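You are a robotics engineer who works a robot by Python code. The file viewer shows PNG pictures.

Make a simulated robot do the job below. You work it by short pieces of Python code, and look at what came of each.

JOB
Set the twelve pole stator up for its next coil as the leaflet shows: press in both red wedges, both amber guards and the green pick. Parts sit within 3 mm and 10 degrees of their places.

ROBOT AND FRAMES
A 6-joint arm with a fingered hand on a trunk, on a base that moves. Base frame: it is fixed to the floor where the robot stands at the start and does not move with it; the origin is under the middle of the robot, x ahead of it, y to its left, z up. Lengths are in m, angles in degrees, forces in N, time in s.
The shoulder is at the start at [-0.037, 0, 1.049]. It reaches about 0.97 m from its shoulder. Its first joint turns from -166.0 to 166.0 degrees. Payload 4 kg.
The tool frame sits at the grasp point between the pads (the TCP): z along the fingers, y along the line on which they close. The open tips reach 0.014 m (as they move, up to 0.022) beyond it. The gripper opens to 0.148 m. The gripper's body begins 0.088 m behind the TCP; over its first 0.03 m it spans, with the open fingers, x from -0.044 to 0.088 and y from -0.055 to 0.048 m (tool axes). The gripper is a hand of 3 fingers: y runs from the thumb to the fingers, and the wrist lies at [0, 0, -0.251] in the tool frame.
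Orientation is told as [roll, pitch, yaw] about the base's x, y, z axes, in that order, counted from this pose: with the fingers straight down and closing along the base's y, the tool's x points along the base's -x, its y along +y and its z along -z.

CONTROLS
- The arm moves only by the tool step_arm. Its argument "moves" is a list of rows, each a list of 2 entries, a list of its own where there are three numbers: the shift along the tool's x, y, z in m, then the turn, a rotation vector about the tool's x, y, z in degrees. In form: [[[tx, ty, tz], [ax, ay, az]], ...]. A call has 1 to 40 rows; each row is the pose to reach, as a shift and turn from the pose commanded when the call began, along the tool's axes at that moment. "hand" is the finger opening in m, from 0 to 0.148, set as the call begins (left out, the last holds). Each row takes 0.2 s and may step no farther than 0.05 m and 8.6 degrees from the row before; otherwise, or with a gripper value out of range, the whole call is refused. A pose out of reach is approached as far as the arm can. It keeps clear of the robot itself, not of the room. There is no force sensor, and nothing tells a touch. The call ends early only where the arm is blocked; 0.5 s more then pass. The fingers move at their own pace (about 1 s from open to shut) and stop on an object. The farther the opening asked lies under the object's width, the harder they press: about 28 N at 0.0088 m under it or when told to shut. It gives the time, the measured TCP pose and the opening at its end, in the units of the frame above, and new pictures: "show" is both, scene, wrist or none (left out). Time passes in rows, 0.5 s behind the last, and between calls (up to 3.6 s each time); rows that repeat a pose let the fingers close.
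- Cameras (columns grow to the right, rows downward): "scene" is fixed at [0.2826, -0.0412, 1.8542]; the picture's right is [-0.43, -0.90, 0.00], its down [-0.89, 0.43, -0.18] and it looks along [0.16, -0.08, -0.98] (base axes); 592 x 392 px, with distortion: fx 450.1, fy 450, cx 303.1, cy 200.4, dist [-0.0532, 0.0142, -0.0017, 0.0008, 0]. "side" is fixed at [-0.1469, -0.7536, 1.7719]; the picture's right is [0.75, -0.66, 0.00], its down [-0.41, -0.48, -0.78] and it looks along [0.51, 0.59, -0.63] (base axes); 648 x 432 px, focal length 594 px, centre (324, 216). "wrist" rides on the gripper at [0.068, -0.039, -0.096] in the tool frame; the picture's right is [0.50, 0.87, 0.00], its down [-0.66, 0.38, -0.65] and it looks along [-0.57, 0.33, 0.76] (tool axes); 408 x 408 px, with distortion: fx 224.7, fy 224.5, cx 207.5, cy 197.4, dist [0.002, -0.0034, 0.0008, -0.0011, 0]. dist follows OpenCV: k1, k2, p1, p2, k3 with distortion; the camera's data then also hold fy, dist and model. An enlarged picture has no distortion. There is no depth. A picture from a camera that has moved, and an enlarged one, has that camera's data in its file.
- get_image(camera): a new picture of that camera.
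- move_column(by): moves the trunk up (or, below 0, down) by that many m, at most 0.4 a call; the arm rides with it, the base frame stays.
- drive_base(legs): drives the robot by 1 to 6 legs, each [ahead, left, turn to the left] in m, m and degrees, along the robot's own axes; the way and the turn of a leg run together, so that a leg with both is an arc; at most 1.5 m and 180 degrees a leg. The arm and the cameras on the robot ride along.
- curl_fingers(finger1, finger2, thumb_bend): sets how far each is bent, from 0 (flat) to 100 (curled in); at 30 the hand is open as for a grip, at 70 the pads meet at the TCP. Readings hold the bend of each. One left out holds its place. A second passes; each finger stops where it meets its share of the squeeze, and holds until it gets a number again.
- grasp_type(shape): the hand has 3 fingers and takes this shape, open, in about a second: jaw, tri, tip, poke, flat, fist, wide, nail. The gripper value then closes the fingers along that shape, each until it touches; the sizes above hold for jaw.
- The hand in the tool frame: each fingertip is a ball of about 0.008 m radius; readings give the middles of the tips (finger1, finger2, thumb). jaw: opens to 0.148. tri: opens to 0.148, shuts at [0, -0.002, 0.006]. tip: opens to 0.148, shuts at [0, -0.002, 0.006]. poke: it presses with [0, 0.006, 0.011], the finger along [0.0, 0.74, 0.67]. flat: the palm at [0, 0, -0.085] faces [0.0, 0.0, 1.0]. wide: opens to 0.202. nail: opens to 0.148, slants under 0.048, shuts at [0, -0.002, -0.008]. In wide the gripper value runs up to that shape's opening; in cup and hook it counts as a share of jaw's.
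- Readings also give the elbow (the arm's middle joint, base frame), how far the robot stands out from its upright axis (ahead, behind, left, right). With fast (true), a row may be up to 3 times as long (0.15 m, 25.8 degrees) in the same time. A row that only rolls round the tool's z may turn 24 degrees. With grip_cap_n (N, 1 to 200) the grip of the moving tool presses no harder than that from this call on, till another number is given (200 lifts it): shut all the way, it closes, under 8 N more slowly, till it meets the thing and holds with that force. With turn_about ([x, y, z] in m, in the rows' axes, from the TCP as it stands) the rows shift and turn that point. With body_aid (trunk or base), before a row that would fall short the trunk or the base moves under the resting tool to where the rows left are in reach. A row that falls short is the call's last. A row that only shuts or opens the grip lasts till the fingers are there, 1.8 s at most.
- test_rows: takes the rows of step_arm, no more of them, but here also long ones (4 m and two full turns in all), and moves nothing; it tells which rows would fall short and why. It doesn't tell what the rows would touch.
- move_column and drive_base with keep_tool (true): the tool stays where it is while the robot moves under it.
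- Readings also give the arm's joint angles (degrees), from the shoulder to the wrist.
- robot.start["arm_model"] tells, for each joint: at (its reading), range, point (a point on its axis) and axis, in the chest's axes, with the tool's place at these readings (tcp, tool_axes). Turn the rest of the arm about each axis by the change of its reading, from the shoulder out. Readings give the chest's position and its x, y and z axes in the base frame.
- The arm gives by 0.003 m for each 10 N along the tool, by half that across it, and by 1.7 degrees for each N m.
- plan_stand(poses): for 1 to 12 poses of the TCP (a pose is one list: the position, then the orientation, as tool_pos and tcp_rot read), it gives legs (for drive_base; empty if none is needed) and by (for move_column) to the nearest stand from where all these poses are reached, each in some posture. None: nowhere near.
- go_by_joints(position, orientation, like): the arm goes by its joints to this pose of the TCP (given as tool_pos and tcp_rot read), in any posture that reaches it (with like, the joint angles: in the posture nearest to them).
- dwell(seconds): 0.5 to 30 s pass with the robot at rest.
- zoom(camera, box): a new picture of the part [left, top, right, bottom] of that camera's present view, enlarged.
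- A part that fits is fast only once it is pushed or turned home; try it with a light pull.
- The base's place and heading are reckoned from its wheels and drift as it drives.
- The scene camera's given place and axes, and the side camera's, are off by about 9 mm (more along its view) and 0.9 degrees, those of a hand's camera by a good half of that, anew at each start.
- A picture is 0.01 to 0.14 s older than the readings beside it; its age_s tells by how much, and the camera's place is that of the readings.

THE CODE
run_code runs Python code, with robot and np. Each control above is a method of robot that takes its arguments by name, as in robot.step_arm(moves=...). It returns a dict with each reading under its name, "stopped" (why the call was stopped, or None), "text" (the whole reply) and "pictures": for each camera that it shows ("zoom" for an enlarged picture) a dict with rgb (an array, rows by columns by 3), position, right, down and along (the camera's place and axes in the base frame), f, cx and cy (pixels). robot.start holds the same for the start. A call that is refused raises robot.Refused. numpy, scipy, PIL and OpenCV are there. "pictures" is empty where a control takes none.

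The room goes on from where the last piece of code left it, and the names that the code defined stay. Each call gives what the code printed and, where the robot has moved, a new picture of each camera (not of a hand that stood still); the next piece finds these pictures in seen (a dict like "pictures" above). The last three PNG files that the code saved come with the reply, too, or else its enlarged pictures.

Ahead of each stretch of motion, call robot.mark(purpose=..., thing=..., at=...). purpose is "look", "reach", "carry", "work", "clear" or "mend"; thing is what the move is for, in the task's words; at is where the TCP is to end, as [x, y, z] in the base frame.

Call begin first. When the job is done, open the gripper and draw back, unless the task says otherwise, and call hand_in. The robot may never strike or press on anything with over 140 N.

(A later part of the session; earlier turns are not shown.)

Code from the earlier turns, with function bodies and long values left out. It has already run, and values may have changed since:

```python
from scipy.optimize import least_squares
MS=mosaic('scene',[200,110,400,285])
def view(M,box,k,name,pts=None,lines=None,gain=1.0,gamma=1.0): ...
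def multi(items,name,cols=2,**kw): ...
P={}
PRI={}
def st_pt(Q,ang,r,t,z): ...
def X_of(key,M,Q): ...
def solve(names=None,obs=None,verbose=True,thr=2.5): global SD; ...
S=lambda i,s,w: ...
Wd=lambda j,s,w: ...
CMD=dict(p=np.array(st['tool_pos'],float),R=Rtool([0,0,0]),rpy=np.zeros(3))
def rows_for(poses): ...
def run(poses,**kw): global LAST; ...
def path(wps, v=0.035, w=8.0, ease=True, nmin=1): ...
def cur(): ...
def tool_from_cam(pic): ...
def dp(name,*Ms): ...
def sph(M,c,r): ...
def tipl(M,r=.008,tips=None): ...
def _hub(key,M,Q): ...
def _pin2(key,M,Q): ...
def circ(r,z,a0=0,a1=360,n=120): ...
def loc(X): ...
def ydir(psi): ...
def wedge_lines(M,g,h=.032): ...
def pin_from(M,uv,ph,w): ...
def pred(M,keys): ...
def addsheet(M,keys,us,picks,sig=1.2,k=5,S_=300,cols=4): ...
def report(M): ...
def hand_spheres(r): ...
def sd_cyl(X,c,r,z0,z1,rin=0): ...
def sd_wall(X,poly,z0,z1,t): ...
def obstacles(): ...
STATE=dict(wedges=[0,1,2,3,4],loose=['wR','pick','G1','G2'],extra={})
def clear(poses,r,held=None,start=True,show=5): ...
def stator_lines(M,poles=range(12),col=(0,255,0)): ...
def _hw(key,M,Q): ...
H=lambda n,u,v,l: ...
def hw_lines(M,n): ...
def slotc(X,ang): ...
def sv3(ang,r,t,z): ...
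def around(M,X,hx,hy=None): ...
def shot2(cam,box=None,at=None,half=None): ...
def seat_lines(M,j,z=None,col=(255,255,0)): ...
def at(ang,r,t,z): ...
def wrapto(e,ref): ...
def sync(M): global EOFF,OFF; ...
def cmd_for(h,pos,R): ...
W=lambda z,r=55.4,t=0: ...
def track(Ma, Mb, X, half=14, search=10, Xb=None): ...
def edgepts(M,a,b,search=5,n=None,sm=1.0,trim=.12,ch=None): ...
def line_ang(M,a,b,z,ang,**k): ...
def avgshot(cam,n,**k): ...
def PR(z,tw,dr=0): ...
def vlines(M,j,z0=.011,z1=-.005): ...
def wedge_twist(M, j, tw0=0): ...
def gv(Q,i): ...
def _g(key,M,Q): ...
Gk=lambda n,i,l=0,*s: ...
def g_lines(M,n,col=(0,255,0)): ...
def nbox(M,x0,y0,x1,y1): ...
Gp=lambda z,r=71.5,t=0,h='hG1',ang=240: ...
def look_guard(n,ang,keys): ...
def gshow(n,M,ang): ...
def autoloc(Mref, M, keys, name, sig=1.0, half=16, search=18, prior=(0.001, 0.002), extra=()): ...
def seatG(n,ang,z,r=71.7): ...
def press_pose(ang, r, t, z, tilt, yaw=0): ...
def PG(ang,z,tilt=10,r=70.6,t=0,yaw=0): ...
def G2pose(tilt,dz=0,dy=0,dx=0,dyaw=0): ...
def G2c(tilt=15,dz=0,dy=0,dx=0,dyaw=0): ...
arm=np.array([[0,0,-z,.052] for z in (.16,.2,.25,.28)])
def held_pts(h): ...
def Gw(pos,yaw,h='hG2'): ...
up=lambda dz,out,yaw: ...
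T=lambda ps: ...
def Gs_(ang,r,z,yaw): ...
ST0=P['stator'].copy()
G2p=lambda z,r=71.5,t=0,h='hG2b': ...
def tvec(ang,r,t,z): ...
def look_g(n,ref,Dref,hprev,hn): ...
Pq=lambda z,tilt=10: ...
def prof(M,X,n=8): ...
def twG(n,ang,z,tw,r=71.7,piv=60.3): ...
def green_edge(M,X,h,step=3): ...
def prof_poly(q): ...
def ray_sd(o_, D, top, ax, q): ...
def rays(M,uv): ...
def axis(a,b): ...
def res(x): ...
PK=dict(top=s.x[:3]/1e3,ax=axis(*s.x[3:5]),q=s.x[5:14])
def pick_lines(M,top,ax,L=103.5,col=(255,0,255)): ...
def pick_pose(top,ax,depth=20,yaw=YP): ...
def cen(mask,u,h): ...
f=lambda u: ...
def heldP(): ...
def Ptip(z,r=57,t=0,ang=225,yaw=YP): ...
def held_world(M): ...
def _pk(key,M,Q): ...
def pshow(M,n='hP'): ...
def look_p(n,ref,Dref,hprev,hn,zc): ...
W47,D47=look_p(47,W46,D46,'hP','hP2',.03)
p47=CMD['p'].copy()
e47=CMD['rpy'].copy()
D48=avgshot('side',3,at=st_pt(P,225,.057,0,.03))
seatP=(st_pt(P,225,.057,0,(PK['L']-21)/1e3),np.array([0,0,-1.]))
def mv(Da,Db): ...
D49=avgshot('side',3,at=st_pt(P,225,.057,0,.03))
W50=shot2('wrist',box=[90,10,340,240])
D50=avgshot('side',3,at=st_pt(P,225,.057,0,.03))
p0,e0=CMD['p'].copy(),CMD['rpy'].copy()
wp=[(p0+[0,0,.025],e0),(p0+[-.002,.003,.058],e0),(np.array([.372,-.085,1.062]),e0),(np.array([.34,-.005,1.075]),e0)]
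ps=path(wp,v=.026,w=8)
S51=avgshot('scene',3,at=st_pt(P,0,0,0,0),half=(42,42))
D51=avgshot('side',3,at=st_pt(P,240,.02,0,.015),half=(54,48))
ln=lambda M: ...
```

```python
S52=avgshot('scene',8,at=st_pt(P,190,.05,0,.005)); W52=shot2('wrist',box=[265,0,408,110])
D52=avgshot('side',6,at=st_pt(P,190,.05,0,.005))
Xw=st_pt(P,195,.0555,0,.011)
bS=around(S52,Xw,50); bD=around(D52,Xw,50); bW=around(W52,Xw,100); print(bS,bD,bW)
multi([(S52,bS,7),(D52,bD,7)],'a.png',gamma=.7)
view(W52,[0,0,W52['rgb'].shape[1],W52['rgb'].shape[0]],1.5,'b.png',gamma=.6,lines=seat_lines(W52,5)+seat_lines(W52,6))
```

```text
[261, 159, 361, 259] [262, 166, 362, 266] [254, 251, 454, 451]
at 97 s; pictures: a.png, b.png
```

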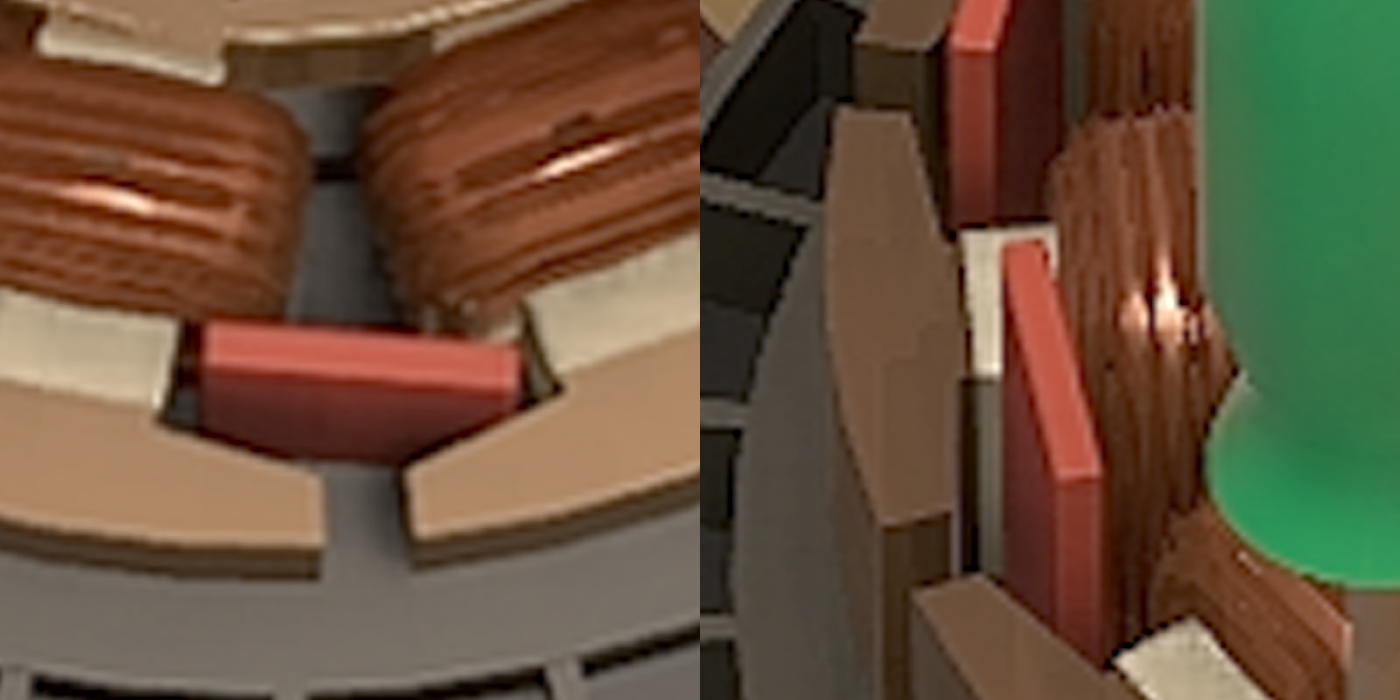

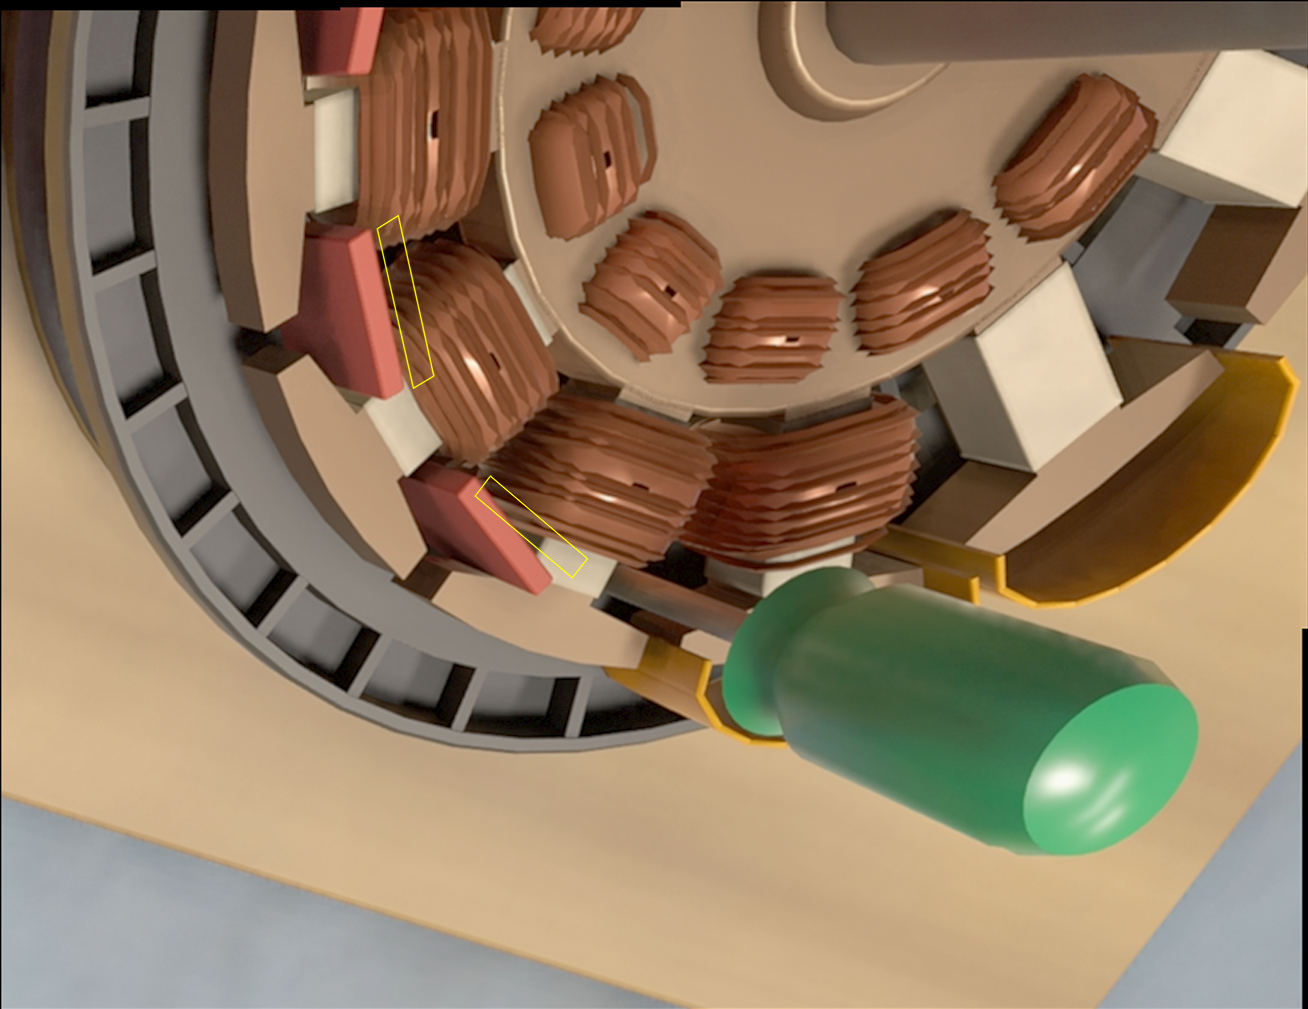

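```python
S53=avgshot('scene',10,at=st_pt(P,0,0,0,0),half=(42,42))
ob=[]
for i in range(12):
    for s_ in(1,-1):
        k=S(i,s_,'o'); X=X_of(k,MS,P)
        P['stator'],cur_=ST0.copy(),P['stator'].copy(); X=X_of(k,MS,P)
        u,d,c=track(MS,S53,X,7,5); P['stator']=cur_
        if c>.9 and np.abs(d).max()<4.5: ob.append((S53,k,u,.5))
PRI['stator']=(P['stator'].copy(),np.array([.002,.002,.00005,.05])); solve(['stator'],ob); print(len(ob),(P['stator']-ST0)[:3]*1e3,np.degrees(P['stator'][3]-ST0[3]))
for j in range(7): print(j,wedge_twist(S53,j,9 if j==6 else 0))
print('side',wedge_twist(D52,6,9),wedge_twist(D52,5,0))
Ed=[(S53,green_edge(S53,seatP[0]-[0,0,.025],70,3)),(D51,green_edge(D51,seatP[0]-[0,0,.025],110,4))]; RY=[rays(M,E_) for M,E_ in Ed]
s=least_squares(lambda x:np.concatenate([ray_sd(o_,D,x[:3]/1e3,axis(*x[3:5]),PK['q']) for o_,D in RY]),np.r_[seatP[0]*1e3,0,0],loss='soft_l1',f_scale=.3,x_scale=[1,1,1,.02,.02])
print('pick top',slotc(s.x[:3]/1e3,225),'lean',np.degrees(np.hypot(*s.x[3:5])))
for nm,X in(('spool',P['spool']),('board corner',X_of(('board',1,1),None,P)),('board corner2',X_of(('board',-1,-1),None,P))):
    M=avgshot('scene',1,at=X)
    try: print(nm,track(MS,M,X,16,8)[1:])
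    except Exception as e: print(nm,e)
```

```text
rms(sig) 0.4773710694089641
18 [ 0.2579 -0.0563  0.0036] 0.5065692407245705
0 [-0.38 -0.89  0.04 -0.23  1.3   0.04]
1 [-0.2  -0.95  0.01  0.21  1.23  0.04]
2 [-0.33 -1.04  0.02  0.24  1.16  0.02]
3 [ 0.25 -1.13  0.03 -0.29  1.13  0.02]
4 [-0.34 -1.14  0.02 -0.2   1.1   0.01]
5 [ 1.14 -1.1   0.04  1.12  1.14  0.01]
6 [ 9.11 -1.08  0.04  9.12  1.21  0.02]
side [ 9.3  -1.14  0.1   9.08  1.15  0.08] [ 1.21 -1.11  0.04  1.18  1.09  0.04]
pick top [56.7793  0.3165 82.6193] lean 0.1878116941377152
spool (array([0.167 , 0.1855]), np.float32(0.98878133))
board corner (array([ 0.1788, -0.1575]), np.float32(0.99139524))
board corner2 (array([-0.3015, -0.2749]), np.float32(0.98756206))
at 97 s; pictures: 1333_zoom.png, 1334_zoom.png, 1335_zoom.png
```

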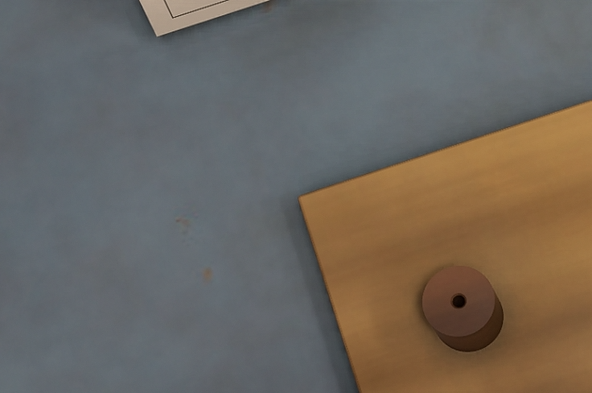

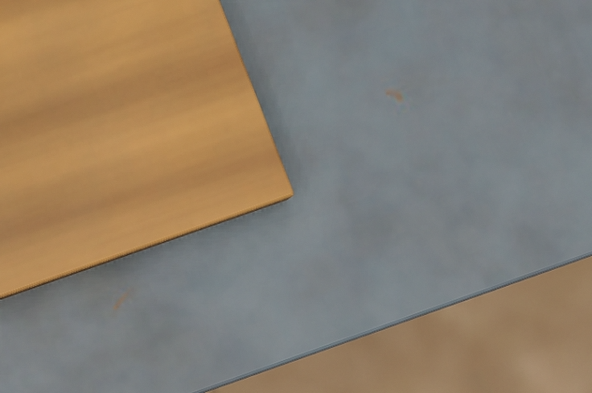

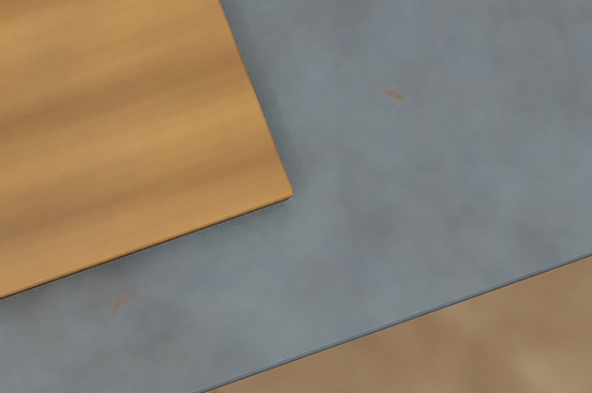

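Request:
hand_in()

```text
Handed in.
```

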